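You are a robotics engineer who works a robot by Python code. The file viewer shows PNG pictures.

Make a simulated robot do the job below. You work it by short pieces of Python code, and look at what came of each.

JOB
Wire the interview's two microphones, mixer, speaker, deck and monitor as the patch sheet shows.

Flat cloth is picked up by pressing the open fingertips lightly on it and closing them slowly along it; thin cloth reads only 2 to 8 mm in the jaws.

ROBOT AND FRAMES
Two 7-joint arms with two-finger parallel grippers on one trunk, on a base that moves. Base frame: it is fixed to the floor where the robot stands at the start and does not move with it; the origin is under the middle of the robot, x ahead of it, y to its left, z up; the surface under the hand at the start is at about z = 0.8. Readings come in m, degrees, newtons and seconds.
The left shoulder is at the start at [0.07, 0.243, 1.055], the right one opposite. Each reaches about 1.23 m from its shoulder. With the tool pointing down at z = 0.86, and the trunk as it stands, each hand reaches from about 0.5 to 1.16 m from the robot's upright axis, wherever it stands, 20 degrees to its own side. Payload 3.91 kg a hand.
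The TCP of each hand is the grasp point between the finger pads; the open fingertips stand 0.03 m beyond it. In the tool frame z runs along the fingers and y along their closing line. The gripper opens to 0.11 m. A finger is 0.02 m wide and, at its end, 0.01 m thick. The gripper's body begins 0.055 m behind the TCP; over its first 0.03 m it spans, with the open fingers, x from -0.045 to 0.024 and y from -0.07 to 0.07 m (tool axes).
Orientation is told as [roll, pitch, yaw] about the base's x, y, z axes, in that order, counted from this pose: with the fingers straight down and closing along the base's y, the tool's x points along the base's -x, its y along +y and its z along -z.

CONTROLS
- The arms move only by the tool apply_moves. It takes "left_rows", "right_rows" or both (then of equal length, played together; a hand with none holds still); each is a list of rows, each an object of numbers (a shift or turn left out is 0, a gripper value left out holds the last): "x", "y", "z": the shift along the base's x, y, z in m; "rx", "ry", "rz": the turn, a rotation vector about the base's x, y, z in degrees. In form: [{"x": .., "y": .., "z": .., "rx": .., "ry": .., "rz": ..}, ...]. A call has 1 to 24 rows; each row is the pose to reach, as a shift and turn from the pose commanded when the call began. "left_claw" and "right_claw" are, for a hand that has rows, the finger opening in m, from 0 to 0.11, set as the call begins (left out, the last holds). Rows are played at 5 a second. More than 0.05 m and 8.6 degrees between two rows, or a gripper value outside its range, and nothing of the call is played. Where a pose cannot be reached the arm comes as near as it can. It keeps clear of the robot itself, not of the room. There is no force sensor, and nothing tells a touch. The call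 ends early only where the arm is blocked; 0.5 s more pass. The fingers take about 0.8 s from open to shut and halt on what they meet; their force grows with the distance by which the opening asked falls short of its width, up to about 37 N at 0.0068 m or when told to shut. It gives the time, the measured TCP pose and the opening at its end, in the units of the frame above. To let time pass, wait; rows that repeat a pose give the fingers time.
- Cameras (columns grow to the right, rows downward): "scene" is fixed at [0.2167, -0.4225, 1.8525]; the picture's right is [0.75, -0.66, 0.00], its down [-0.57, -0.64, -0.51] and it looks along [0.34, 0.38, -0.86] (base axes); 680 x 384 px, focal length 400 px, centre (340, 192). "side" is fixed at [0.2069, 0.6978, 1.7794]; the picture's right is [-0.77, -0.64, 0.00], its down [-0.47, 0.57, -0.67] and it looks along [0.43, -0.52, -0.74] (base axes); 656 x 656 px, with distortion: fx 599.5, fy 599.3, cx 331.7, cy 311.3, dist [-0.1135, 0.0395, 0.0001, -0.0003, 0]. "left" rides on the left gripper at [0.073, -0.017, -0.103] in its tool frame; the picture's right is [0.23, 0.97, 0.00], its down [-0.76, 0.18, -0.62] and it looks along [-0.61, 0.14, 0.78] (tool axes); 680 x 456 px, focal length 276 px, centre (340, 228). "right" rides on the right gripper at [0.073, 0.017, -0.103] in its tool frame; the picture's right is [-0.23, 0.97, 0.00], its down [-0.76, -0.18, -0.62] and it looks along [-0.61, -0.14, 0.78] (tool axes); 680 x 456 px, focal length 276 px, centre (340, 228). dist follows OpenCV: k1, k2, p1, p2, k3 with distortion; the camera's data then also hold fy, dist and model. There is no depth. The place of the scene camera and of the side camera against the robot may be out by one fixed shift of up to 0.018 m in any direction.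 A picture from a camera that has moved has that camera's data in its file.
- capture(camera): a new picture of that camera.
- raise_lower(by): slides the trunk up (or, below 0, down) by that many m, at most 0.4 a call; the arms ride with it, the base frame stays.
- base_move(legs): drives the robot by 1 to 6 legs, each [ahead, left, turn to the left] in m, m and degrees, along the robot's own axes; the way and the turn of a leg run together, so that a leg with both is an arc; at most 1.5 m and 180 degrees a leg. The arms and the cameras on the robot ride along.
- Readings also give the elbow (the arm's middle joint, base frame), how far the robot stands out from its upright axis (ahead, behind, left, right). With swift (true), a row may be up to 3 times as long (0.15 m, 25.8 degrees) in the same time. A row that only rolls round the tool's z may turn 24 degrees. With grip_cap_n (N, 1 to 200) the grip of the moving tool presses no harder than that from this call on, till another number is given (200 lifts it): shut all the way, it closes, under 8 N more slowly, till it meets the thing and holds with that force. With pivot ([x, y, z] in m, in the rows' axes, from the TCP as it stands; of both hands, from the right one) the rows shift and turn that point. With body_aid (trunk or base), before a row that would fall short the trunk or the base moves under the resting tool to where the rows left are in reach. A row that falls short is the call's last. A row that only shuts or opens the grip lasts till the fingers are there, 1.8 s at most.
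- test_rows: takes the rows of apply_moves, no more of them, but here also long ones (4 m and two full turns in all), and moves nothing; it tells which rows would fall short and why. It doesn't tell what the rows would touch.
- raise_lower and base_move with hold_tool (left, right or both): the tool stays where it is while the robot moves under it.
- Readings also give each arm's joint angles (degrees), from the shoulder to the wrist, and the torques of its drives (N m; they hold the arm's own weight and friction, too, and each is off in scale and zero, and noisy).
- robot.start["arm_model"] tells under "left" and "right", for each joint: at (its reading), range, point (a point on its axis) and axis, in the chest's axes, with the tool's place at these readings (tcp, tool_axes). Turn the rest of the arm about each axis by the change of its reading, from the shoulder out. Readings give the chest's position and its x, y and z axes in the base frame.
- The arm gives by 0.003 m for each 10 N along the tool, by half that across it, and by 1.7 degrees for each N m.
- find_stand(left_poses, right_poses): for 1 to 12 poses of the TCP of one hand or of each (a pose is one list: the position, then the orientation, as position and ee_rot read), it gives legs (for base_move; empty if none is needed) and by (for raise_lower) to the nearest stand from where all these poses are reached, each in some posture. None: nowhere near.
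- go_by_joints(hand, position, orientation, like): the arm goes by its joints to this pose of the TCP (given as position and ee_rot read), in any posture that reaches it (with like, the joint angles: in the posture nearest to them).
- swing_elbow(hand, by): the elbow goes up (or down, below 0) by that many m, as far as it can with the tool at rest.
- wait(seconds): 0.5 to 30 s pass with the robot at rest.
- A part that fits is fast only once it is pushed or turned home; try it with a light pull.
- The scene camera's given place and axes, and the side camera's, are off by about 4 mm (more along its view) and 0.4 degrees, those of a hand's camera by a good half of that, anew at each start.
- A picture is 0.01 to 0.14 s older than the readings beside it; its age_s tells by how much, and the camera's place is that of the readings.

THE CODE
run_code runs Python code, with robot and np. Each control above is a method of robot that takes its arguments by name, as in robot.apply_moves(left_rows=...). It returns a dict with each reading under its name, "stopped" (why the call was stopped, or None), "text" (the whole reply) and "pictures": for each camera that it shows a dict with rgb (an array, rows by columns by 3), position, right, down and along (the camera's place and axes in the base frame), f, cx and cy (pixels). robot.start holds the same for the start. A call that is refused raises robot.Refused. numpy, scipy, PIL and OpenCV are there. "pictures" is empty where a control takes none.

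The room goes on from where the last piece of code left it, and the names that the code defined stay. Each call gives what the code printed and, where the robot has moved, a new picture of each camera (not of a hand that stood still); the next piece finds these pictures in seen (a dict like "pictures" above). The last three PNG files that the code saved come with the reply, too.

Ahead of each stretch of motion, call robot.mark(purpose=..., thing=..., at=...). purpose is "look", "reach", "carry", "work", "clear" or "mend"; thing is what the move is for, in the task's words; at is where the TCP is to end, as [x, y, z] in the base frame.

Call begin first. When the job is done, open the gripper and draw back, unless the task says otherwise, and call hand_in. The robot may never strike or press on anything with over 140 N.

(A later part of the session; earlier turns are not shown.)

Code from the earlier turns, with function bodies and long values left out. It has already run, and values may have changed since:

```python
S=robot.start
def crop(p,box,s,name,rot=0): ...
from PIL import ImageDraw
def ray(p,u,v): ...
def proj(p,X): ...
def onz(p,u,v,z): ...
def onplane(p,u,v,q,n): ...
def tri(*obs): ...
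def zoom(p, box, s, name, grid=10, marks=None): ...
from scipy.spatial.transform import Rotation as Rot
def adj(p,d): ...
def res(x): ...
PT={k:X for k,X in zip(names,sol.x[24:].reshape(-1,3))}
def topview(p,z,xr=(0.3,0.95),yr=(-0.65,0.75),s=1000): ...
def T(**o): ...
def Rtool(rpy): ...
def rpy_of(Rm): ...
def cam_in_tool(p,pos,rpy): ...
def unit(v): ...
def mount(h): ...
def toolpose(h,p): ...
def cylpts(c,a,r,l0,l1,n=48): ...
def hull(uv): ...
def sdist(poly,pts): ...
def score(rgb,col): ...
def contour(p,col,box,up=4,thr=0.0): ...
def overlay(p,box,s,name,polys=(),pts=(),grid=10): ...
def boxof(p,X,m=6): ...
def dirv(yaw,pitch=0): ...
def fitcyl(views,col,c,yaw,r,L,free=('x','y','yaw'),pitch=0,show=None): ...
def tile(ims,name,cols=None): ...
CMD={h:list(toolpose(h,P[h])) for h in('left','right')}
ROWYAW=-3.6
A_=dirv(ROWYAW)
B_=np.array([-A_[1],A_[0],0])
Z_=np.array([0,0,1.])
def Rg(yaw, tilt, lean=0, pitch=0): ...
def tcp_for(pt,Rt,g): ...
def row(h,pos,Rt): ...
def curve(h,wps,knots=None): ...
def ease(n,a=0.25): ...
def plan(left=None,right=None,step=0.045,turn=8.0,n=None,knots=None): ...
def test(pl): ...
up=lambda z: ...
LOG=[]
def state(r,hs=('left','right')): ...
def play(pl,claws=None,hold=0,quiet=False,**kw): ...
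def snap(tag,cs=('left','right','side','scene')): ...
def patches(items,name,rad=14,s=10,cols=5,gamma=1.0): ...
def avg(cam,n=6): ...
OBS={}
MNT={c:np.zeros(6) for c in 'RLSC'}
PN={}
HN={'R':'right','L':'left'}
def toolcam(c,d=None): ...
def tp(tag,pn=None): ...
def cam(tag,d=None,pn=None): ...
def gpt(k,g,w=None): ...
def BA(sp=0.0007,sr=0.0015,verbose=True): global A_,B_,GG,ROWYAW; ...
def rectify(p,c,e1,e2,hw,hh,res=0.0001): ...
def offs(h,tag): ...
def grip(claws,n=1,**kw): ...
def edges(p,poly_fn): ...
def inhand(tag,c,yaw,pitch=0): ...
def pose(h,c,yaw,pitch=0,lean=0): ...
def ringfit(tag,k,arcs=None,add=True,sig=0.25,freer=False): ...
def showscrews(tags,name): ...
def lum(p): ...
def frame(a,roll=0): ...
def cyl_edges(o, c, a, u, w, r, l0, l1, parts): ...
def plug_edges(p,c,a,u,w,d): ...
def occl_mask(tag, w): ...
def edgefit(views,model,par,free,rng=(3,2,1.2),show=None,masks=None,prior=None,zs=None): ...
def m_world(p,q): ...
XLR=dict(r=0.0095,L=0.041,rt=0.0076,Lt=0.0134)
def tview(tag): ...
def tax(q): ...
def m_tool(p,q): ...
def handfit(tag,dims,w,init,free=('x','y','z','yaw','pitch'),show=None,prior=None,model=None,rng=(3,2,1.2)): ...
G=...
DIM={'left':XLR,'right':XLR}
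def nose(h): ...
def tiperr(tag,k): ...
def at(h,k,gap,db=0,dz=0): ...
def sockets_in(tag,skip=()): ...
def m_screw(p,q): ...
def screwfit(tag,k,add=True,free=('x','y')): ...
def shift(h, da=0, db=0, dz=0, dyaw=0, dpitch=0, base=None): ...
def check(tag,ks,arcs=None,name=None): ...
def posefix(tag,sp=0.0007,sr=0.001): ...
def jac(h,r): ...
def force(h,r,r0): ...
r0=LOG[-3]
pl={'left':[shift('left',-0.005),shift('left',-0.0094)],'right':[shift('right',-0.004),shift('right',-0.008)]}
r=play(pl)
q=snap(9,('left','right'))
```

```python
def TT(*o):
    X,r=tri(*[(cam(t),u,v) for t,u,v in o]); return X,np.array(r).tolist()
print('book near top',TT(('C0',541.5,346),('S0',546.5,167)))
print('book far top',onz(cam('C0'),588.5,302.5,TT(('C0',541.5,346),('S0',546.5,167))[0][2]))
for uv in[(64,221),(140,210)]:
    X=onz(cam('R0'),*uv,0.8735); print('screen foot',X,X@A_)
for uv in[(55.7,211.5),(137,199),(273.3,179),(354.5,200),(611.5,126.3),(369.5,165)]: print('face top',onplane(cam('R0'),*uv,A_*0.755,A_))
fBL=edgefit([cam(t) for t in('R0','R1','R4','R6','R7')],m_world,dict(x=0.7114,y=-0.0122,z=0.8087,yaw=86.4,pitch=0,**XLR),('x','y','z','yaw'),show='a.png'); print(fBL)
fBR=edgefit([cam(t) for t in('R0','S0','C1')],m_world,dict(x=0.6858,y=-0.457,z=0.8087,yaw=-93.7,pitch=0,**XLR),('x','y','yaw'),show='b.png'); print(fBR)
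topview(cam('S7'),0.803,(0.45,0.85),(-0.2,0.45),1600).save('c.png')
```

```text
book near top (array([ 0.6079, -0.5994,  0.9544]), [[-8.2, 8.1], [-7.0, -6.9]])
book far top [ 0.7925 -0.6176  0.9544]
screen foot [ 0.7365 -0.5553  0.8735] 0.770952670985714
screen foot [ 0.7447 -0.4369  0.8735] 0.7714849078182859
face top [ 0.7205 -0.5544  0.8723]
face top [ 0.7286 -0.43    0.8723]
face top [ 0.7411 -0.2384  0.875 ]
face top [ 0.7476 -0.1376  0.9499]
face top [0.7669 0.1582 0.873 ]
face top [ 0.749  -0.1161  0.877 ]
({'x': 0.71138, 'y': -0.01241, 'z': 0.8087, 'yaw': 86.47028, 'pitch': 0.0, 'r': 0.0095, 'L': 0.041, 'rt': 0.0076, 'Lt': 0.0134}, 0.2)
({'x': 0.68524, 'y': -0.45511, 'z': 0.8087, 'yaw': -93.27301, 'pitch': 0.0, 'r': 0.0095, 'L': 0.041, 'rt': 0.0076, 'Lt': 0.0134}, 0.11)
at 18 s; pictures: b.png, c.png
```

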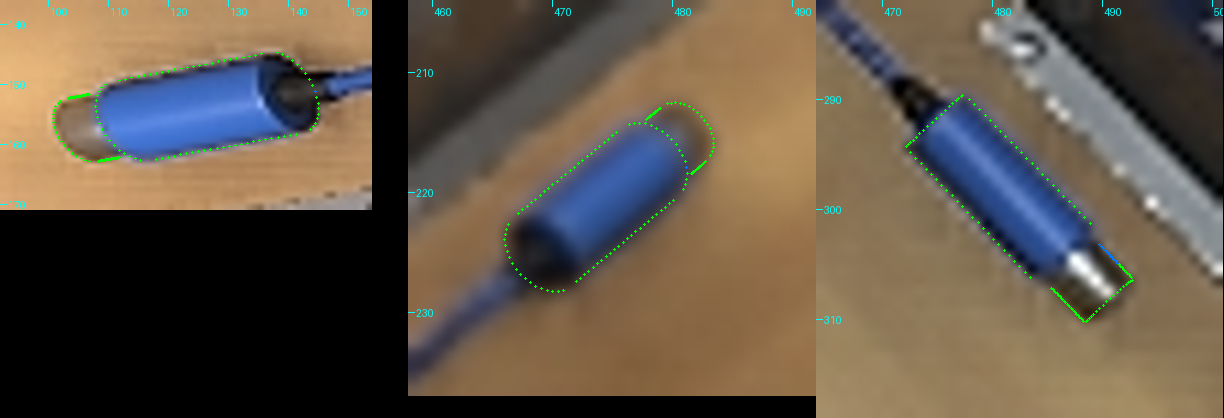

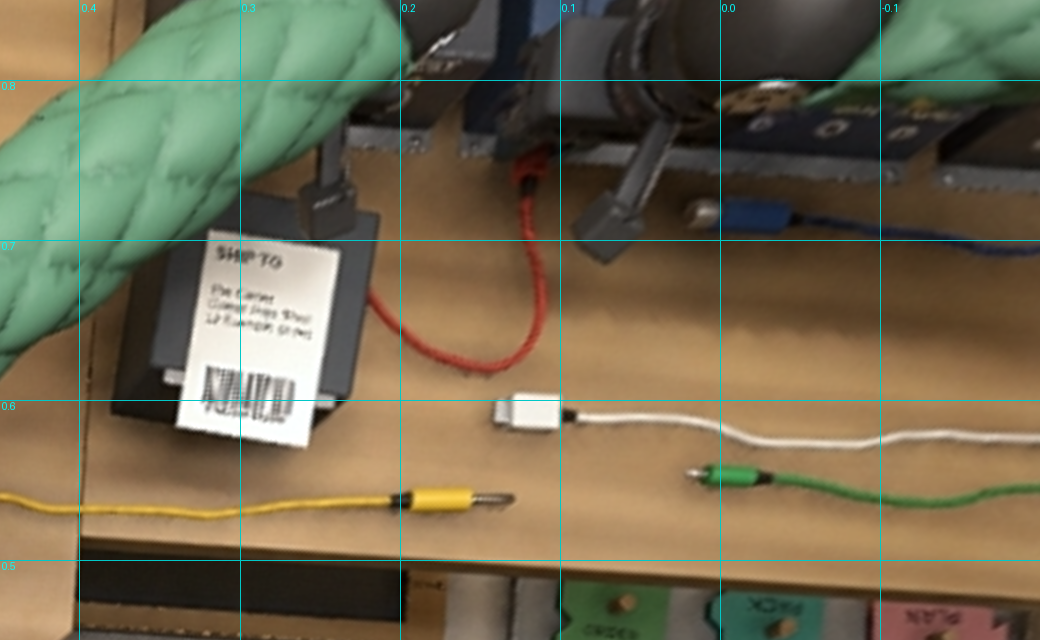

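```python
DESK=0.7991
OFF={'left':np.array([-0.0018,-0.0003,0.002]),'right':np.array([-0.001,0,0.0003])}
def setG(h,gz,tilt,dim,gx=0): G[h]=(np.array([gx,0,gz]),tax(dict(pitch=tilt,yaw=0))); DIM[h]=dim
def rel(h,d,Rt=None): return CMD[h][0]+np.array(d),CMD[h][1] if Rt is None else Rt
setG('left',0.0245,10,XLR); setG('right',0.0245,10,XLR)
BLc=np.array([0.7114,-0.0124,0.8087]); BRc=np.array([0.6853,-0.4555,0.8087])
hov=lambda c,lean,yaw,z: np.array(c)+Rot.from_euler('ZX',[yaw,lean],degrees=True).apply([0,0,z])
pl=plan(left=[rel('left',[-0.012,0,0.045]),pose('left',(0.715,0.27,0.915),12),pose('left',(0.69,0.06,0.905),70,0,-5),pose('left',hov(BLc,-5,86.4,0.045),86.4,0,-5)],
        right=[rel('right',[-0.012,0,0.04]),pose('right',(0.68,0.05,0.905),-14),pose('right',(0.655,-0.37,0.905),-78,0,5),pose('right',hov(BRc,5,-93.5,0.045),-93.5,0,5)],knots=[0,0.11,0.27,0.83,1])
print(len(pl['left']),test(pl))
Lg=pose('left',BLc,86.4,0,-5); Rr=pose('right',BRc,-93.5,0,5)
print(robot.test_rows(left_rows=[row('left',*x) for x in(pl['left'][10],Lg,pose('left',(0.68,0.15,0.9),20,0,-5),pose('left',PT['guest']-A_*0.02,ROWYAW,0,-5))],right_rows=[row('right',*x) for x in(pl['right'][10],Rr,pose('right',(0.66,-0.15,0.85),-40,0,5),pose('right',PT['mic2']-A_*0.02,ROWYAW,0,5))])['text'])
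```

```text
23 every row is in reach
every row is in reach
at 18 s; pictures: scene, side
```

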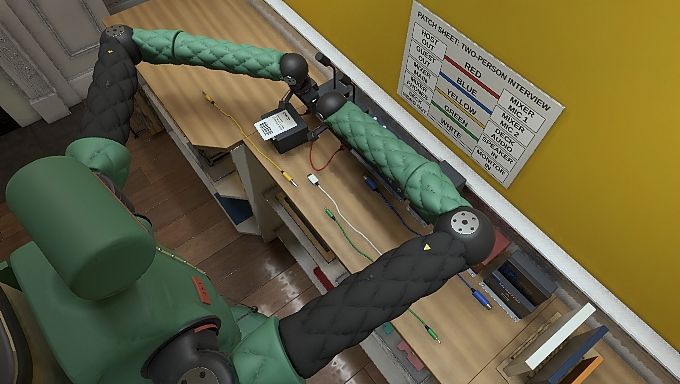

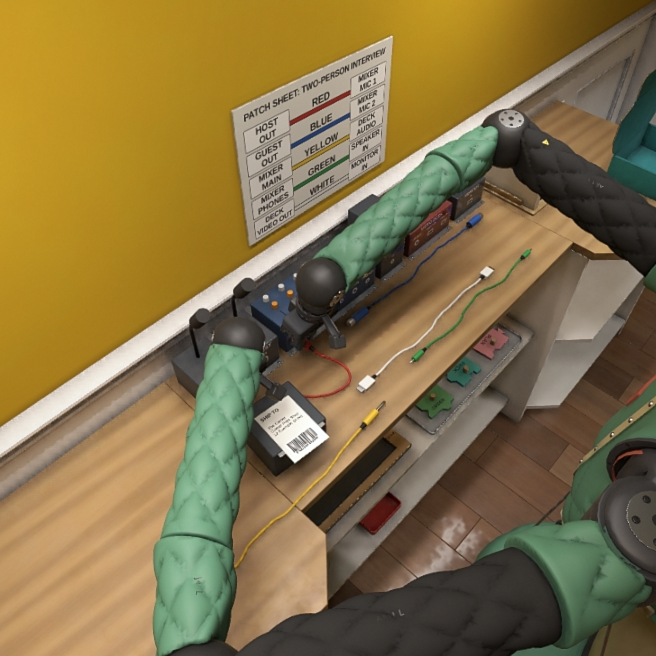

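```python
from scipy.spatial import cKDTree
def boxpts(x,y,z,s=0.005):
    ax=[np.linspace(a,b,max(2,int(np.ceil((b-a)/s))+1)) for a,b in(x,y,z)]
    g=np.stack(np.meshgrid(*ax,indexing='ij'),-1); m=np.ones(g.shape[:3],bool); m[1:-1,1:-1,1:-1]=False; return g[m]
def handpts(h,w):
    s=1 if h=='right' else -1; o={}
    o['finger']=np.concatenate([boxpts((-0.01,0.01),sorted((k*w/2,k*(w/2+t))),z,0.004) for k in(-1,1) for t,z in((0.007,(0.024,0.0295)),(0.0095,(0.0,0.026)),(0.016,(-0.055,0.002)))])
    o['body']=np.r_[boxpts((-0.045,0.024),(-0.056,0.056),(-0.085,-0.055),0.008),boxpts((-0.047,0.03),(-0.06,0.06),(-0.125,-0.085),0.008)]
    th=np.random.RandomState(0).randn(500,3); th/=np.linalg.norm(th,axis=1)[:,None]
    o['cam']=np.array([0.073,0.017*s,-0.103])-0.010*mount(h)[1][:,2]+th[:200]*0.022
    o['wrist']=np.r_[np.array([0,0,-0.19])+th*0.048,np.array([0,0,-0.14])+th*0.045]
    return o
def rowbox(a,b,z): return (np.array(A_*np.mean(a)+B_*np.mean(b)+Z_*np.mean(z)),np.stack([A_,B_,Z_]),np.array([np.ptp(a),np.ptp(b),np.ptp(z)])/2)
BOX={'mics':rowbox((0.755,0.87),(0.229,0.414),(0.8,0.874)),'mixer':rowbox((0.755,0.87),(-0.067,0.208),(0.8,0.875)),'faders':rowbox((0.775,0.86),(-0.06,0.2),(0.87,0.89)),
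 'speaker':rowbox((0.755,0.87),(-0.172,-0.088),(0.8,0.951)),'deck':rowbox((0.755,0.87),(-0.51,-0.19),(0.8,0.875)),'screen':rowbox((0.771,0.786),(-0.508,-0.386),(0.87,0.951)),
 'michead':rowbox((0.755,0.84),(0.25,0.392),(0.99,1.055)),'books':rowbox((0.6,0.87),(-0.8,-0.535),(0.8,0.97)),'desk':rowbox((0.47,1),(-1,1),(0.7,DESK))}
pa=dirv(-8.6); pb=np.array([-pa[1],pa[0],0]); BOX['printer']=(np.array([0.634,0.312,0.8375]),np.stack([pa,pb,Z_]),np.array([0.054,0.06,0.0385])); BOX['paper']=(np.array([0.60,0.315,0.875]),np.stack([pa,pb,Z_]),np.array([0.05,0.042,0.005]))
def plugbox(k,L,r): return rowbox((0.755-L,0.755),(PT[k]@B_-r,PT[k]@B_+r),(PT[k][2]-r,PT[k][2]+r))
def bdist(b,X):
    q=np.abs((X-b[0])@b[1].T)-b[2]; return (np.linalg.norm(np.maximum(q,0),axis=1)+np.minimum(q.max(1),0)).min()
def clear(pl,ws,lim=0.02,other=True):
    best={}; n=len(next(iter(pl.values()))); HP={h:handpts(h,ws.get(h,0.035)) for h in CMD}
    for i in range(n):
        W={}
        for h in CMD:
            t,Rt=pl[h][i] if h in pl else CMD[h]; W[h]={k:(t+OFF[h])+v@Rt.T for k,v in HP[h].items()}
            if h in pl:
                for k,X in W[h].items():
                    for bn,b in BOX.items():
                        d=bdist(b,X)
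                        if d<best.get((h,k,bn),(lim,))[0]: best[(h,k,bn)]=(d,i)
        d=cKDTree(np.concatenate(list(W['left'].values()))).query(np.concatenate(list(W['right'].values())))[0].min()
        if d<best.get(('hands',),(0.08,))[0]: best[('hands',)]=(d,i)
    print('clearances mm (row):',{' '.join(k):(round(v[0]*1e3,1),v[1]) for k,v in best.items()})
clear(pl,dict(left=0.034,right=0.034))
clear({'left':[Lg],'right':[Rr]},dict(left=0.034,right=0.034))
```

```text
clearances mm (row): {'left finger mics': (np.float64(13.6), 0), 'left body michead': (np.float64(13.4), 8), 'right finger mixer': (np.float64(12.3), 0), 'right body michead': (np.float64(16.4), 1), 'hands': (np.float64(67.4), 1), 'right finger deck': (np.float64(14.6), 22), 'right body screen': (np.float64(12.5), 22), 'left finger mixer': (np.float64(17.2), 22)}
clearances mm (row): {'left finger mixer': (np.float64(13.2), 0), 'left finger desk': (np.float64(0.9), 0), 'left body mixer': (np.float64(12.1), 0), 'left body faders': (np.float64(14.9), 0), 'left cam speaker': (np.float64(19.5), 0), 'right finger deck': (np.float64(10.5), 0), 'right finger desk': (np.float64(0.9), 0), 'right body deck': (np.float64(11.7), 0), 'right body screen': (np.float64(7.3), 0)}
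at 18 s; pictures: none, as the robot has not moved
```

```python
pl=plan(left=[rel('left',[-0.016,0,0.045]),pose('left',(0.70,0.27,0.91),12),pose('left',(0.685,0.06,0.895),70,0,-5),pose('left',hov(BLc,-5,86.4,0.045),86.4,0,-5)],
        right=[rel('right',[-0.016,0,0.04]),pose('right',(0.675,0.05,0.90),-14),pose('right',(0.655,-0.37,0.895),-78,0,5),pose('right',hov(BRc,5,-93.5,0.045),-93.5,0,5)],knots=[0,0.11,0.27,0.83,1])
clear(pl,dict(left=0.034,right=0.034))
robot.mark(purpose='clear',thing='red cable',at=pl['left'][4][0].tolist())
grip(dict(left=0.034,right=0.034),quiet=True)
BOX['p_host']=plugbox('host',0.053,0.0095); BOX['p_mic1']=plugbox('mic1',0.053,0.0095)
robot.mark(purpose='reach',thing='blue cable, both plugs',at=Lg[0].tolist())
r=play(pl); q=snap(10)
```

```text
clearances mm (row): {'left finger mics': (np.float64(13.9), 0), 'left body michead': (np.float64(16.9), 0), 'right finger mixer': (np.float64(12.8), 0), 'right body michead': (np.float64(17.5), 1), 'hands': (np.float64(67.4), 1), 'right body screen': (np.float64(12.5), 22), 'right finger deck': (np.float64(14.6), 22), 'left finger mixer': (np.float64(17.2), 22)}
t 24.2 chest [0.0098, -0.0039, 1.0578] pics []
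left: w=0.0335 elbow=[0.5747, 0.4424, 1.0903] j=[93.8, 25.7, -93.1, 108.2, 85.5, -96.2, 169.0] tq=[48.55, -1.46, 19.82, 1.27, -0.27, -0.41, -0.42]
right: w=0.0334 elbow=[0.2781, -0.7437, 1.1036] j=[104.7, 70.7, -105.8, 116.7, -97.1, 90.3, -40.4] tq=[37.14, -6.65, 11.5, -2.76, -0.74, 0.75, 0.45]
left cam-tcp=[ 0.7046 -0.0154  0.878 ] err(mm)=[-2.36  0.53  2.43] rot err=[-0.    0.06  0.06]
right cam-tcp=[ 0.6802 -0.4512  0.8778] err(mm)=[-0.32 -0.31  0.49] rot err=[ 0.19  0.19 -0.2 ]
at 24 s; pictures: scene, right, left, side
```

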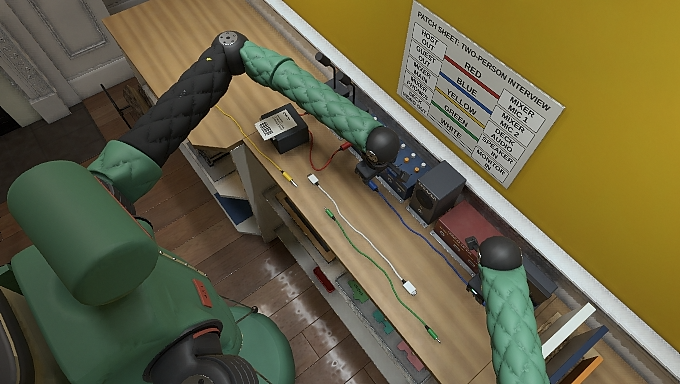

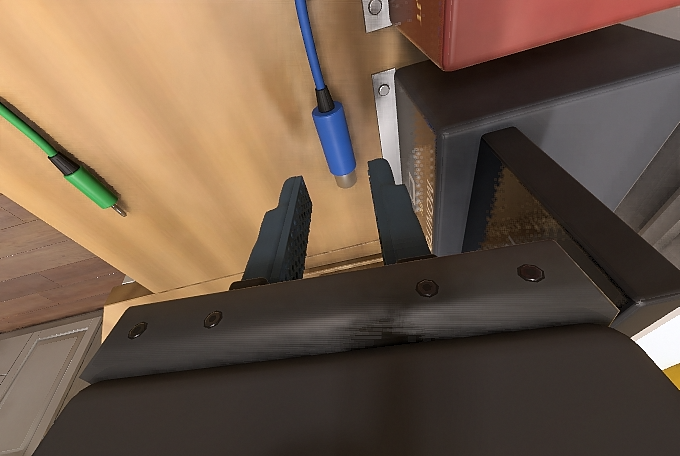

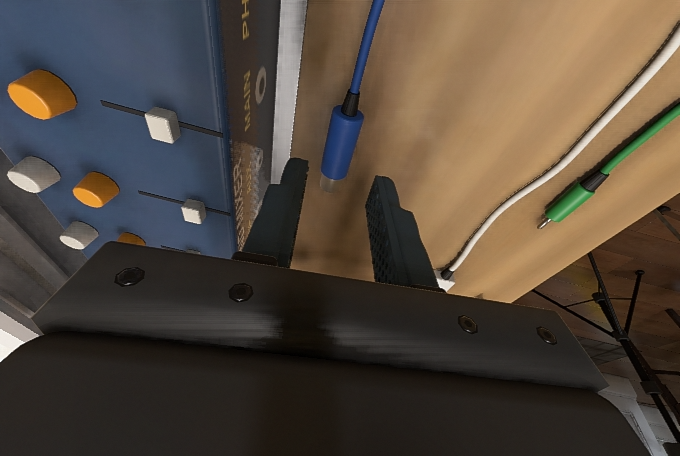

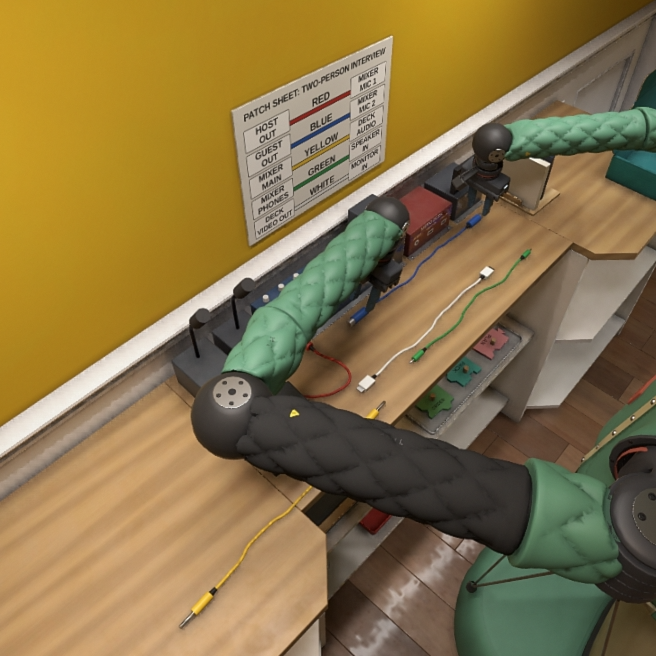

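```python
print('teal box foot',onz(cam('S10'),608,175,0.8),onz(cam('S10'),650,192,0.8))
fL=edgefit([cam('L10')],m_world,dict(x=BLc[0],y=BLc[1],z=0.8087,yaw=86.4,pitch=0,**XLR),('x','y','z','yaw'),show='a.png'); print(fL)
fR=edgefit([cam('R10')],m_world,dict(x=BRc[0],y=BRc[1],z=0.8087,yaw=-93.5,pitch=0,**XLR),('x','y','z','yaw'),rng=(4,3,2,1.2),show='b.png'); print(fR)
showscrews(['R10'],'c.png')
```

```text
teal box foot [ 0.4969 -0.9071  0.8   ] [ 0.3717 -0.9088  0.8   ]
({'x': 0.71108, 'y': -0.00978, 'z': 0.809, 'yaw': 86.64073, 'pitch': 0.0, 'r': 0.0095, 'L': 0.041, 'rt': 0.0076, 'Lt': 0.0134}, 0.19)
({'x': 0.68609, 'y': -0.4542, 'z': 0.80842, 'yaw': -93.34913, 'pitch': 0.0, 'r': 0.0095, 'L': 0.041, 'rt': 0.0076, 'Lt': 0.0134}, 0.18)
at 24 s; pictures: a.png, b.png, c.png
```

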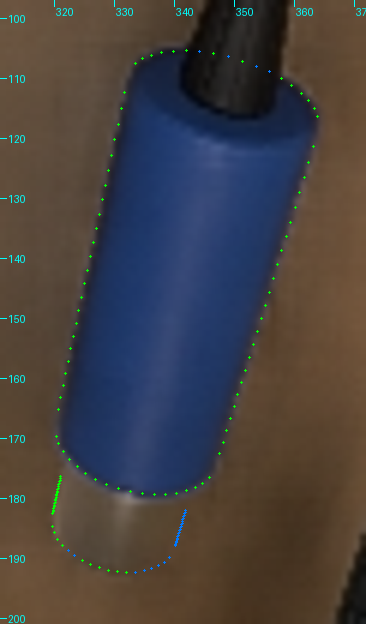

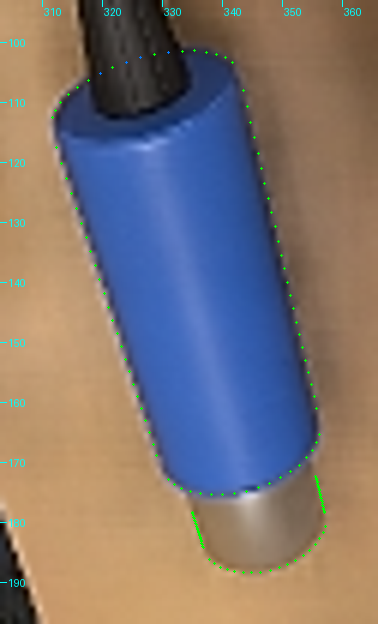

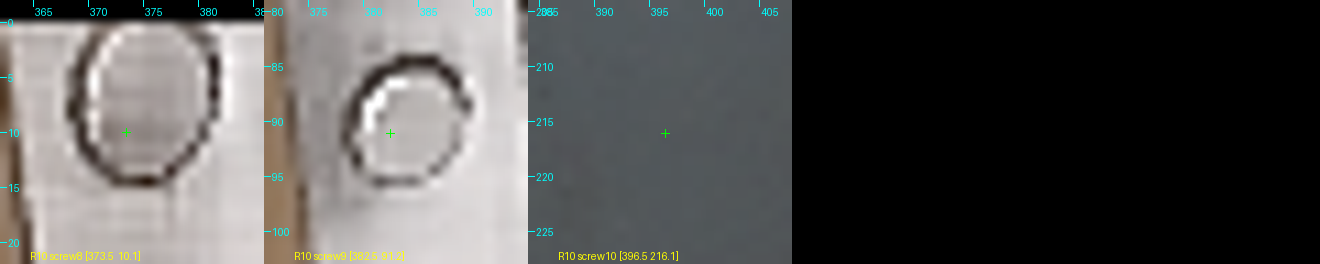

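```python
OFF={'left':offs('left','L10'),'right':offs('right','R10')}
Lg=pose('left',(fL[0]['x'],fL[0]['y'],0.8090),86.6,0,-5); Rr=pose('right',(fR[0]['x'],fR[0]['y'],0.8086),-93.4,0,5)
OBS[('R10','screw8')]=(375,6.5,0.6); OBS[('R10','screw9')]=(384,89.8,0.5)
r=play(plan(left=[Lg],right=[Rr],step=0.02),quiet=True)
q=snap(11,('left','right'))
ini=dict(x=0,y=0,z=0.0245,yaw=0,pitch=10)
ok=True
for t in('L11','R11'):
    g,e2=handfit(t,XLR,0.034,ini,('x','y','z','yaw'),rng=(4,3,2,1.2)); print(t,g,e2); ok&=abs(g['y'])<0.002 and 0.022<g['z']<0.0265
if ok:
    r=grip(dict(left=0.0,right=0.0)); q=snap(12,('left','right'))
    for t,h in(('L12','left'),('R12','right')):
        g,e2=handfit(t,XLR,r[h+'_gripper_width'],ini,('x','y','z','yaw'),show=t+'.png'); print(t,g,e2)
```

```text
left cam-tcp=[ 0.7076 -0.0142  0.834 ] err(mm)=[-3.49  0.28  3.38] rot err=[ 0.05  0.18 -0.15]
right cam-tcp=[ 0.6839 -0.4492  0.8327] err(mm)=[-0.67  0.32  0.6 ] rot err=[ 0.18  0.12 -0.33]
L11 {'x': 0.00026, 'y': 0.00021, 'z': 0.02484, 'yaw': 0.2307, 'pitch': 10.0, 'r': 0.0095, 'L': 0.041, 'rt': 0.0076, 'Lt': 0.0134} 0.16
R11 {'x': 0.00011, 'y': 0.0002, 'z': 0.02498, 'yaw': 0.2966, 'pitch': 10.0, 'r': 0.0095, 'L': 0.041, 'rt': 0.0076, 'Lt': 0.0134} 0.19
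t 26.0 chest [0.0087, -0.0028, 1.0623] pics []
left: w=0.0175 elbow=[0.5752, 0.4429, 1.0682] j=[91.3, 25.5, -95.6, 107.3, 82.7, -93.5, 168.7] tq=[48.87, -0.43, 18.68, 0.6, -0.9, -0.1, -0.51]
right: w=0.0175 elbow=[0.2842, -0.7398, 1.0944] j=[101.1, 70.1, -107.2, 115.9, -100.1, 86.4, -39.6] tq=[40.97, -6.09, 10.32, -2.91, -0.67, 0.68, 0.51]
left cam-tcp=[ 0.7081 -0.0146  0.8325] err(mm)=[-2.98 -0.13  1.87] rot err=[ 0.03  0.33 -0.24]
right cam-tcp=[ 0.684  -0.4495  0.8327] err(mm)=[-0.57  0.01  0.52] rot err=[ 0.24  0.19 -0.33]
L12 {'x': -0.00025, 'y': 0.00026, 'z': 0.02404, 'yaw': -0.37533, 'pitch': 10.0, 'r': 0.0095, 'L': 0.041, 'rt': 0.0076, 'Lt': 0.0134} 0.1
R12 {'x': 0.00103, 'y': 0.00014, 'z': 0.0234, 'yaw': 0.87777, 'pitch': 10.0, 'r': 0.0095, 'L': 0.041, 'rt': 0.0076, 'Lt': 0.0134} 0.14
at 26 s; pictures: scene, right, left, side, L12.png, R12.png
```

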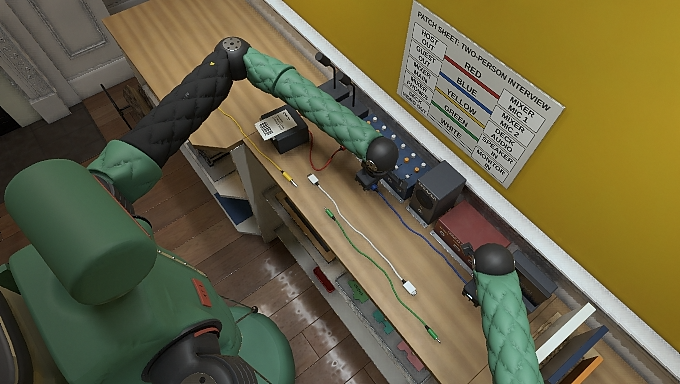

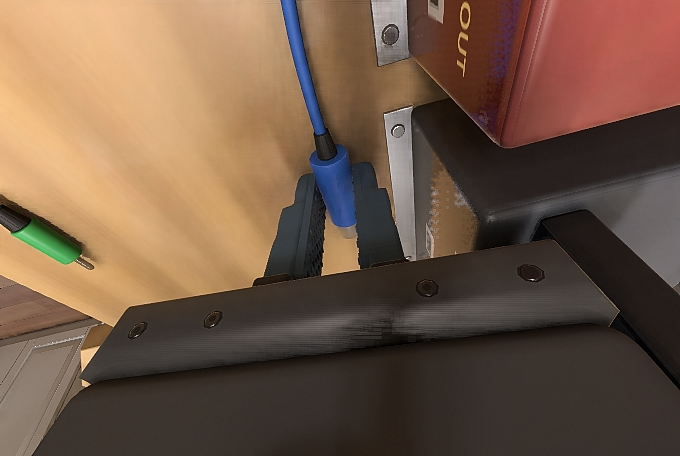

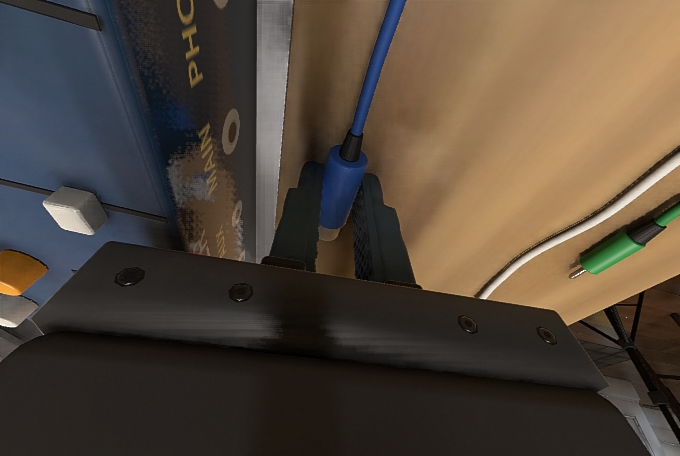

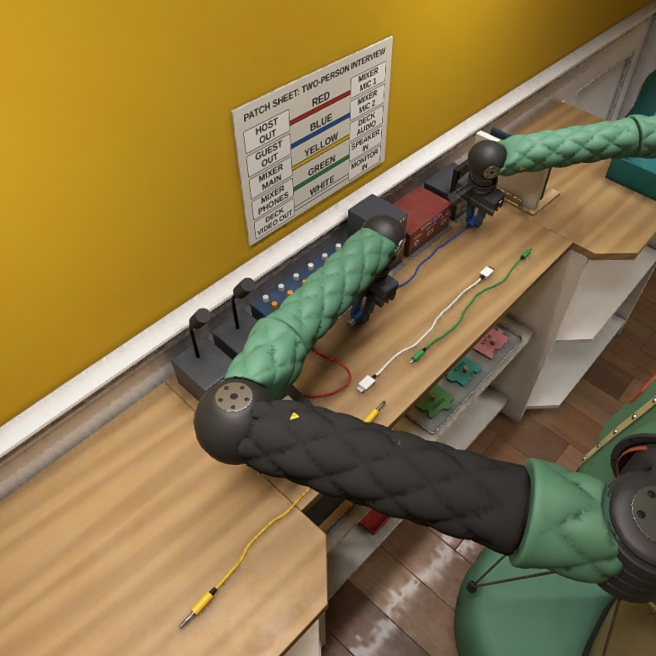

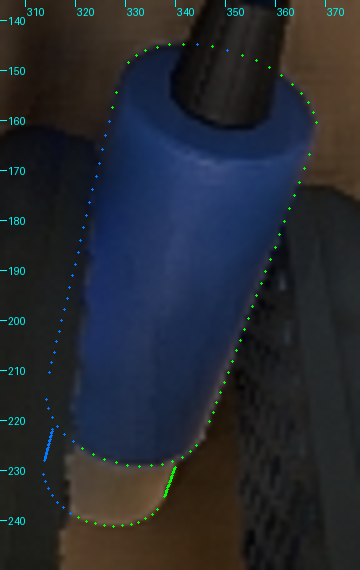

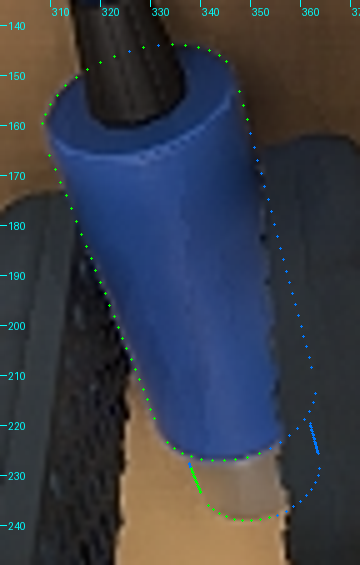

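```python
G={'left':(np.array([0.0002,0.0001,0.0247]),tax(dict(pitch=10,yaw=0))),'right':(np.array([0.0001,-0.0001,0.0249]),tax(dict(pitch=10,yaw=0)))}
OFF={'left':np.array([-0.002,-0.0002,0.0022]),'right':np.array([-0.001,0,0.0004])}
def at(h,k,gap,db=0,dz=0,lean=0): return pose(h,PT[k]-A_*(nose(h)+gap)+B_*db+Z_*dz,ROWYAW,0,lean)
def boots(pl,Lb=0.012):
    o=[]
    for i in range(len(next(iter(pl.values())))):
        b=[]
        for h in CMD:
            t,Rt=pl[h][i] if h in pl else CMD[h]; g,a=G[h]; b.append(t+Rt@(g-a*(DIM[h]['L']/2+Lb)))
        o.append(round(float(np.linalg.norm(b[0]-b[1])),3))
    print('boot to boot',o)
Lp=at('left','guest',0.006,lean=-5); Rp=at('right','mic2',0.006,lean=5)
pl=plan(left=[pose('left',(0.70,0.0,0.85),79,0,-5),pose('left',(0.695,0.125,0.888),42,0,-5),pose('left',(0.715,0.212,0.868),8,0,-5),at('left','guest',0.012,lean=-5,dz=0.006),Lp],
        right=[pose('right',(0.675,-0.43,0.832),-90,0,5),pose('right',(0.66,-0.26,0.838),-75,0,5),pose('right',(0.67,-0.13,0.836),-42,0,5),pose('right',(0.703,0.005,0.834),-8,0,5),Rp],knots=[0,0.14,0.40,0.62,0.84,1])
print(len(pl['left']),test(pl)); boots(pl); clear(pl,dict(left=0.018,right=0.018))
```

```text
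30 every row is in reach
boot to boot [0.379, 0.379, 0.378, 0.376, 0.372, 0.368, 0.363, 0.358, 0.353, 0.348, 0.343, 0.339, 0.335, 0.334, 0.335, 0.335, 0.33, 0.318, 0.301, 0.283, 0.265, 0.245, 0.224, 0.202, 0.184, 0.168, 0.156, 0.147, 0.14, 0.137]
clearances mm (row): {'left finger desk': (np.float64(4.3), 0), 'left body mixer': (np.float64(15.0), 0), 'left body faders': (np.float64(15.8), 0), 'right finger deck': (np.float64(19.2), 0), 'right finger desk': (np.float64(3.1), 0), 'right body deck': (np.float64(13.3), 0), 'right body screen': (np.float64(8.0), 0), 'hands': (np.float64(34.5), 29), 'right finger p_mic1': (np.float64(19.7), 29)}
at 26 s; pictures: scene, side
```

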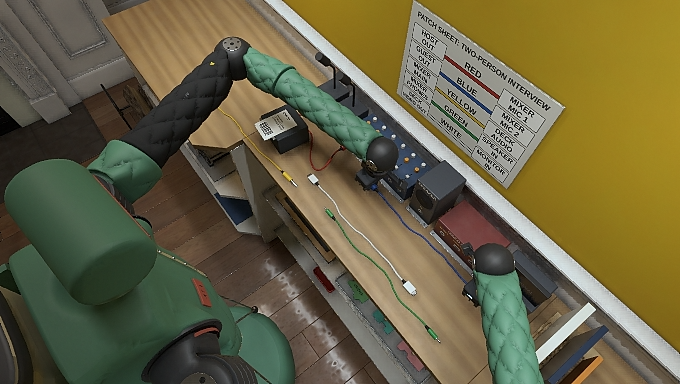

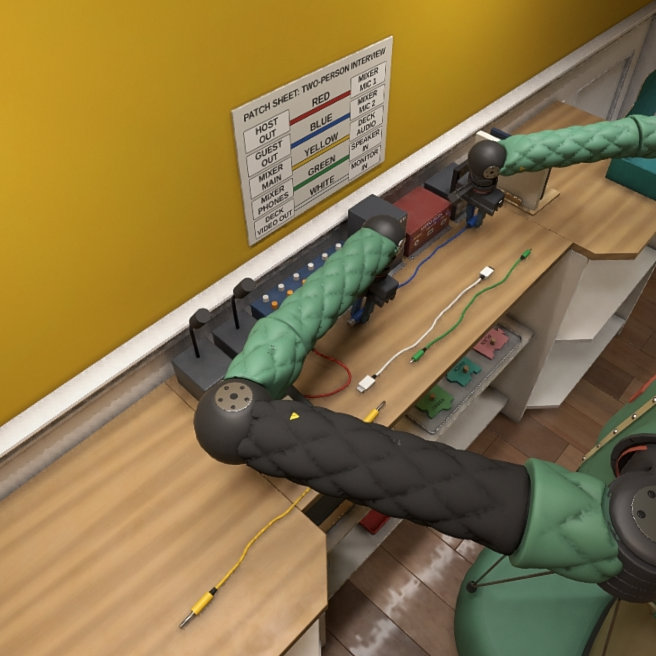

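```python
def autoplan(left=None,right=None,maxrows=24,**kw):
    W={h:w for h,w in(('left',left),('right',right)) if w}; seg=[]
    n=len(next(iter(W.values())))
    for i in range(n):
        m=1e-3
        for h,w in W.items():
            a=CMD[h] if i==0 else w[i-1]; b=w[i]
            m=max(m,np.linalg.norm(a[0]-b[0])/0.05,np.degrees(Rot.from_matrix(b[1]@a[1].T).magnitude())/8.6)
        seg.append(m)
    return plan(left,right,knots=np.r_[0,np.cumsum(seg)],**kw)
pl=autoplan(left=[pose('left',(0.70,0.0,0.85),79,0,-5),pose('left',(0.695,0.125,0.888),42,0,-5),pose('left',(0.715,0.212,0.868),8,0,-5),at('left','guest',0.012,lean=-5,dz=0.006),Lp],
        right=[pose('right',(0.675,-0.43,0.832),-90,0,5),pose('right',(0.66,-0.26,0.838),-75,0,5),pose('right',(0.67,-0.13,0.836),-42,0,5),pose('right',(0.703,0.005,0.834),-8,0,5),Rp],step=0.047,turn=8.3)
print(len(pl['left'])); boots(pl); clear(pl,dict(left=0.018,right=0.018))
robot.mark(purpose='carry',thing='blue cable to guest out and mixer mic 2',at=Lp[0].tolist())
r=play(pl); q=snap(13); r0=r
print(sockets_in('R13'),sockets_in('L13'))
tile([zoom(q['right'],(290,130,400,290),6,'tmp.jpg'),zoom(q['left'],(280,130,390,290),6,'tmp.jpg')],'a.png')
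showscrews(['R13','L13'],'b.png')
```

```text
23
boot to boot [0.377, 0.372, 0.366, 0.36, 0.353, 0.348, 0.344, 0.34, 0.335, 0.334, 0.335, 0.335, 0.329, 0.314, 0.298, 0.281, 0.261, 0.237, 0.21, 0.184, 0.161, 0.145, 0.137]
clearances mm (row): {'left finger desk': (np.float64(10.8), 0), 'left body faders': (np.float64(19.6), 0), 'right finger desk': (np.float64(6.9), 0), 'right body deck': (np.float64(17.4), 0), 'right body screen': (np.float64(9.9), 0), 'hands': (np.float64(34.5), 22), 'right finger p_mic1': (np.float64(19.7), 22)}
t 31.8 chest [0.0112, 0.0016, 1.0611] pics []
left: w=0.0175 elbow=[0.413, 0.6601, 1.067] j=[91.7, 54.6, -93.5, 116.1, 83.6, -78.1, 59.1] tq=[40.41, -1.11, 20.34, 2.06, -0.31, -0.08, -0.39]
right: w=0.0175 elbow=[0.5796, -0.4172, 1.1263] j=[98.0, 22.7, -100.4, 107.1, -95.6, 75.1, -90.3] tq=[63.28, -1.47, 12.73, -4.0, -0.38, 0.61, 0.5]
left cam-tcp=[0.7268 0.2262 0.8558] err(mm)=[-1.88 -0.56  2.33] rot err=[0.08 0.26 0.12]
right cam-tcp=[0.7184 0.0865 0.8573] err(mm)=[-0.18 -0.02  1.77] rot err=[0.32 0.02 0.05]
[('guest', array([572., 177.])), ('mic1', array([426., 214.])), ('mic2', array([352., 233.])), ('line', array([281., 250.])), ('aux', array([220., 266.])), ('main', array([160., 281.])), ('phones', array([103., 296.]))] [('host', array([474., 273.])), ('guest', array([325., 236.])), ('mic1', array([181., 201.])), ('mic2', array([ 98., 180.]))]
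at 32 s; pictures: scene, right, left, side, a.png, b.png
```

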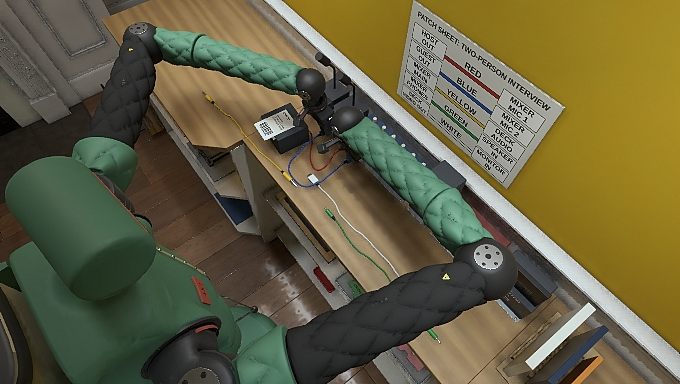

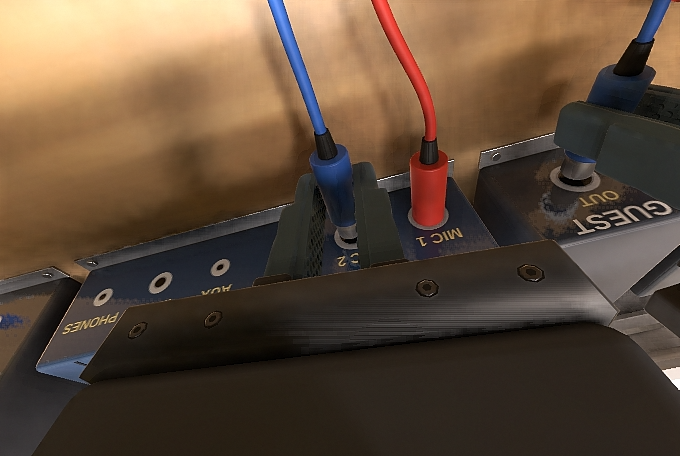

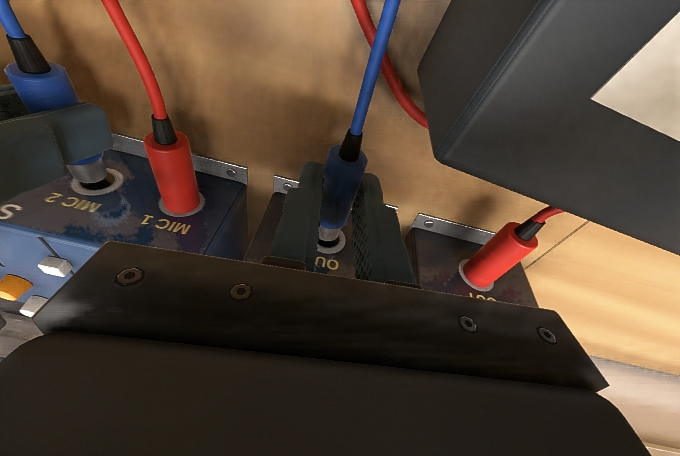

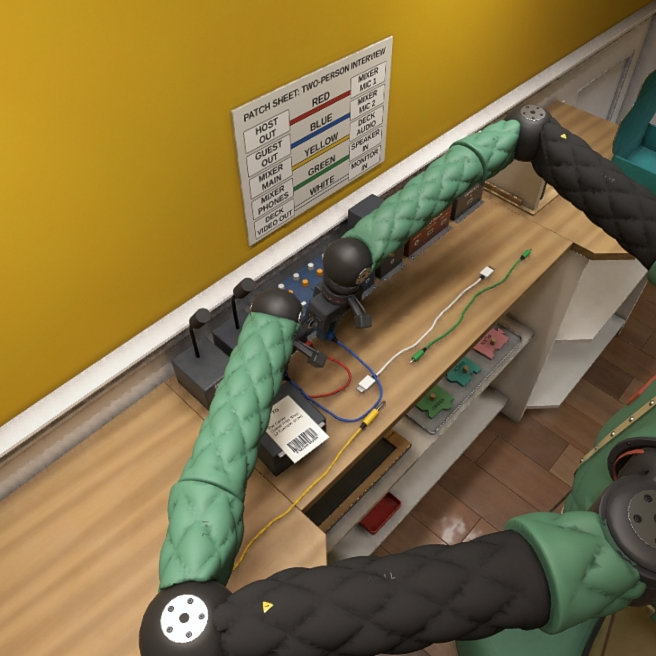

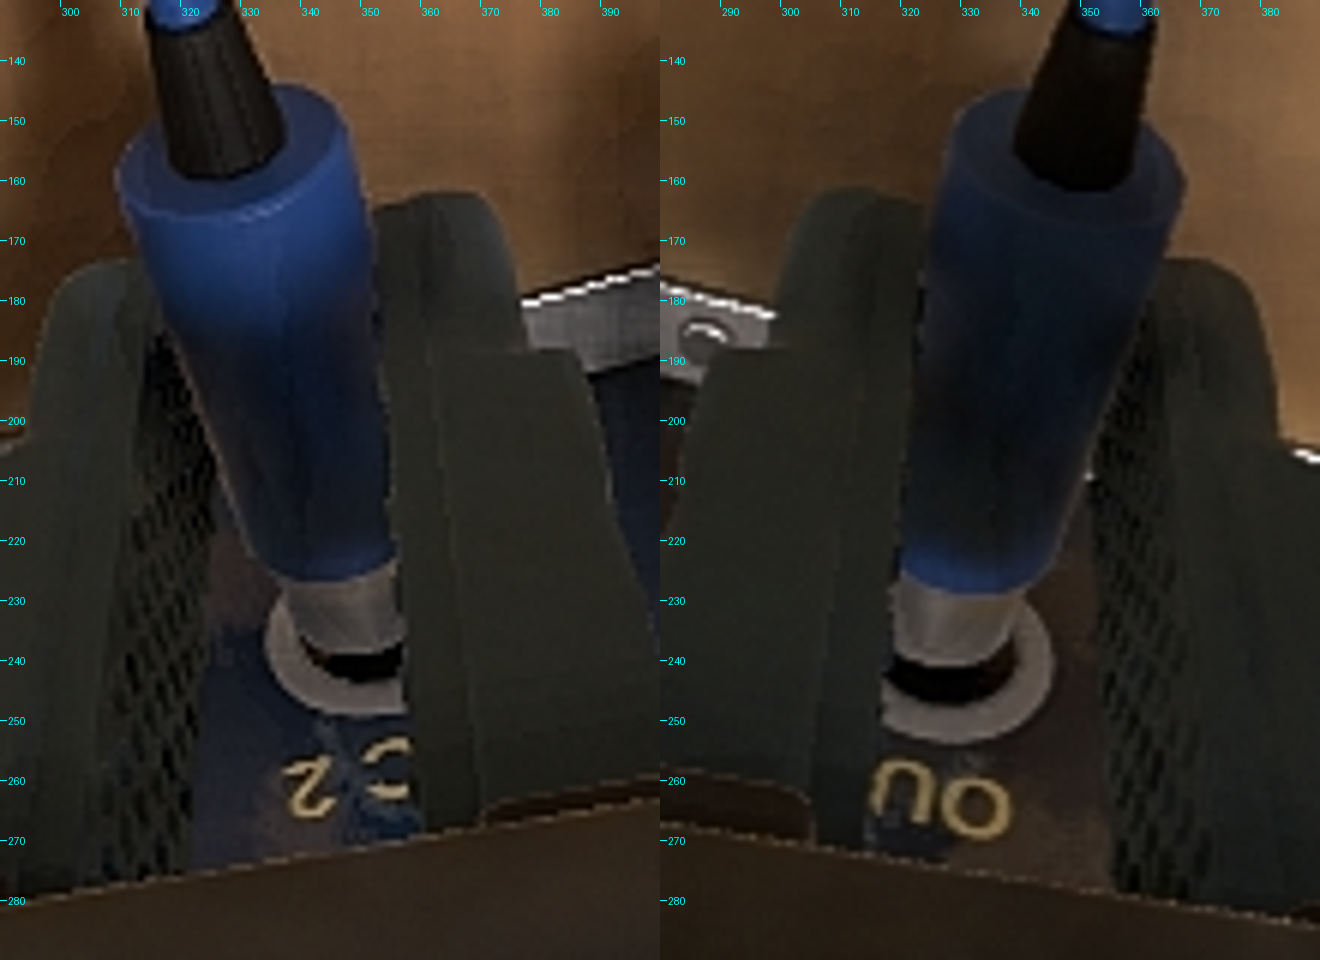

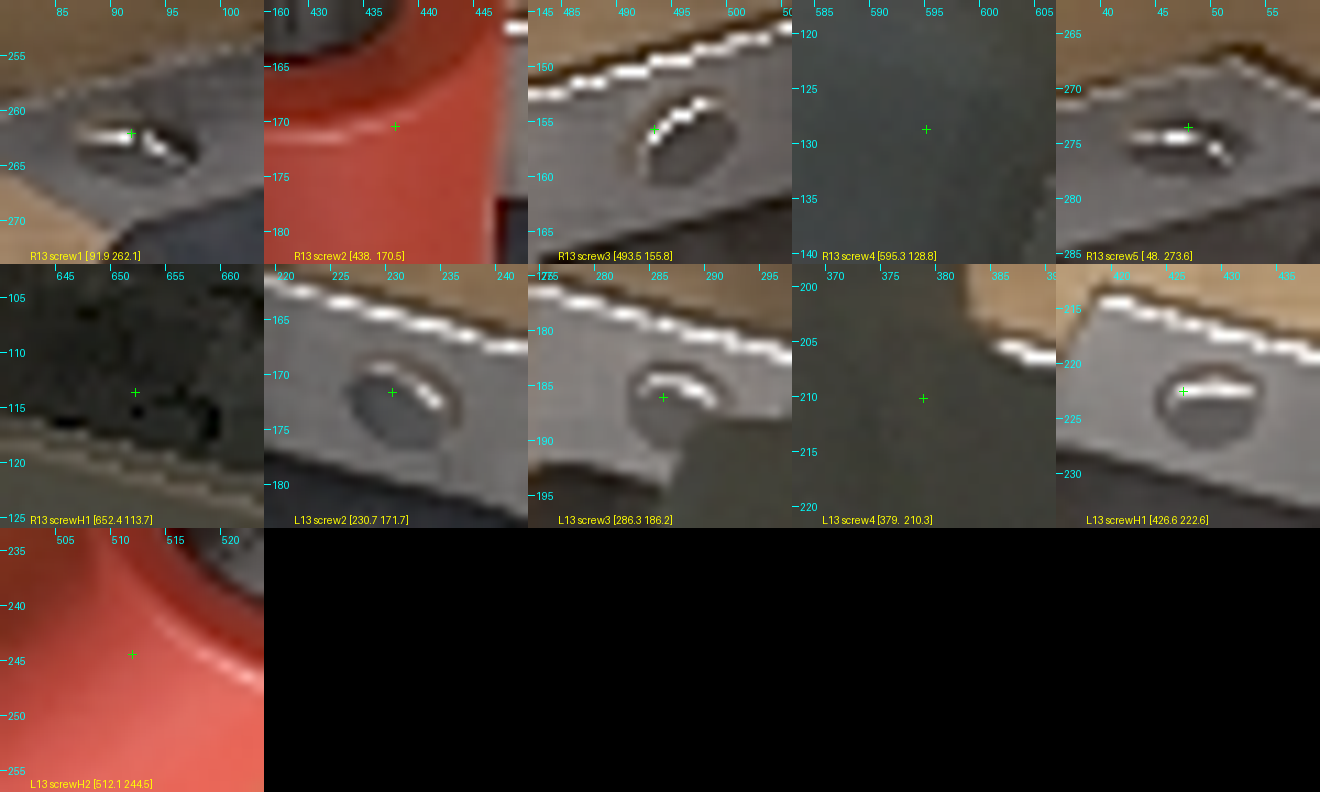

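```python
for k,v in {('R13','screw1'):(92.3,263.3),('R13','screw3'):(495.8,156.4),('R13','screw5'):(47.8,275.2),('L13','screw2'):(231.6,172.5),('L13','screw3'):(287.7,186.8),('L13','screwH1'):(428.9,223.3)}.items(): OBS[k]=(*v,0.4)
ims=check('R13',['aux','main','phones'],{'mic2':[(10,110)],'guest':[(20,170)]})+check('L13',[],{'guest':[(70,170)],'mic2':[(10,160)]})
tile(ims,'a.png',4)
BA(verbose=False); print(MNT['L']*1e3,MNT['R']*1e3,PN['L13']*1e3,PN['R13']*1e3)
tiperr('R13','mic2'); tiperr('L13','guest')
def crossview(tag,other,k,name,s=10,m=32):
    # the other hand's plug, as this camera should see it
    h=HN[other[0]]; t,Rt=tp(other); g,a=G[h]; c=t+Rt@g; aw,u,w=frame(Rt@a); p=cam(tag); d=DIM[h]
    uv=proj(p,PT[k]); b=(int(uv[0])-m,int(uv[1])-m-10,int(uv[0])+m,int(uv[1])+m-10); im=zoom(p,b,s,'tmp.jpg'); dr=ImageDraw.Draw(im)
    for l in plug_edges(p,c,aw,u,w,d):
        for x in proj(p,l): x=(x-b[:2])*s; dr.ellipse([x[0]-1,x[1]-1,x[0]+1,x[1]+1],fill=(0,255,0))
    return im
tile([crossview('R13','L13','guest',''),crossview('L13','R13','mic2','')],'b.png')
for t,h in(('L13','left'),('R13','right')):
    g,a=G[h]; f,e2=handfit(t,XLR,0.0175,dict(x=g[0],y=g[1],z=g[2],yaw=0,pitch=10),('x','y','z','yaw'),prior=dict(z=0.0001,yaw=0.05)); print(t,f,e2)
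```

```text
[-1.8905  1.1144  2.6858  0.113   3.3903 -1.1706] [-0.0571  0.6117  0.1762 -1.7137 -0.6652  0.5398] [ 0.2686 -0.9028 -0.5403 -0.1641  0.033  -0.1783] [-0.137  -0.1689 -0.7656  0.1902  0.2725 -0.4174]
R13 mic2: tip along -5.11 left -0.38 up 0.34 mm; axis yaw -0.03 pitch -0.06
L13 guest: tip along -5.31 left -1.36 up -1.07 mm; axis yaw 0.05 pitch -0.27
L13 {'x': -0.00079, 'y': 0.00038, 'z': 0.02469, 'yaw': 0.02131, 'pitch': 10.0, 'r': 0.0095, 'L': 0.041, 'rt': 0.0076, 'Lt': 0.0134} 0.22
R13 {'x': 0.00076, 'y': -0.00013, 'z': 0.02393, 'yaw': -0.18406, 'pitch': 10.0, 'r': 0.0095, 'L': 0.041, 'rt': 0.0076, 'Lt': 0.0134} 0.18
at 32 s; pictures: a.png, b.png
```

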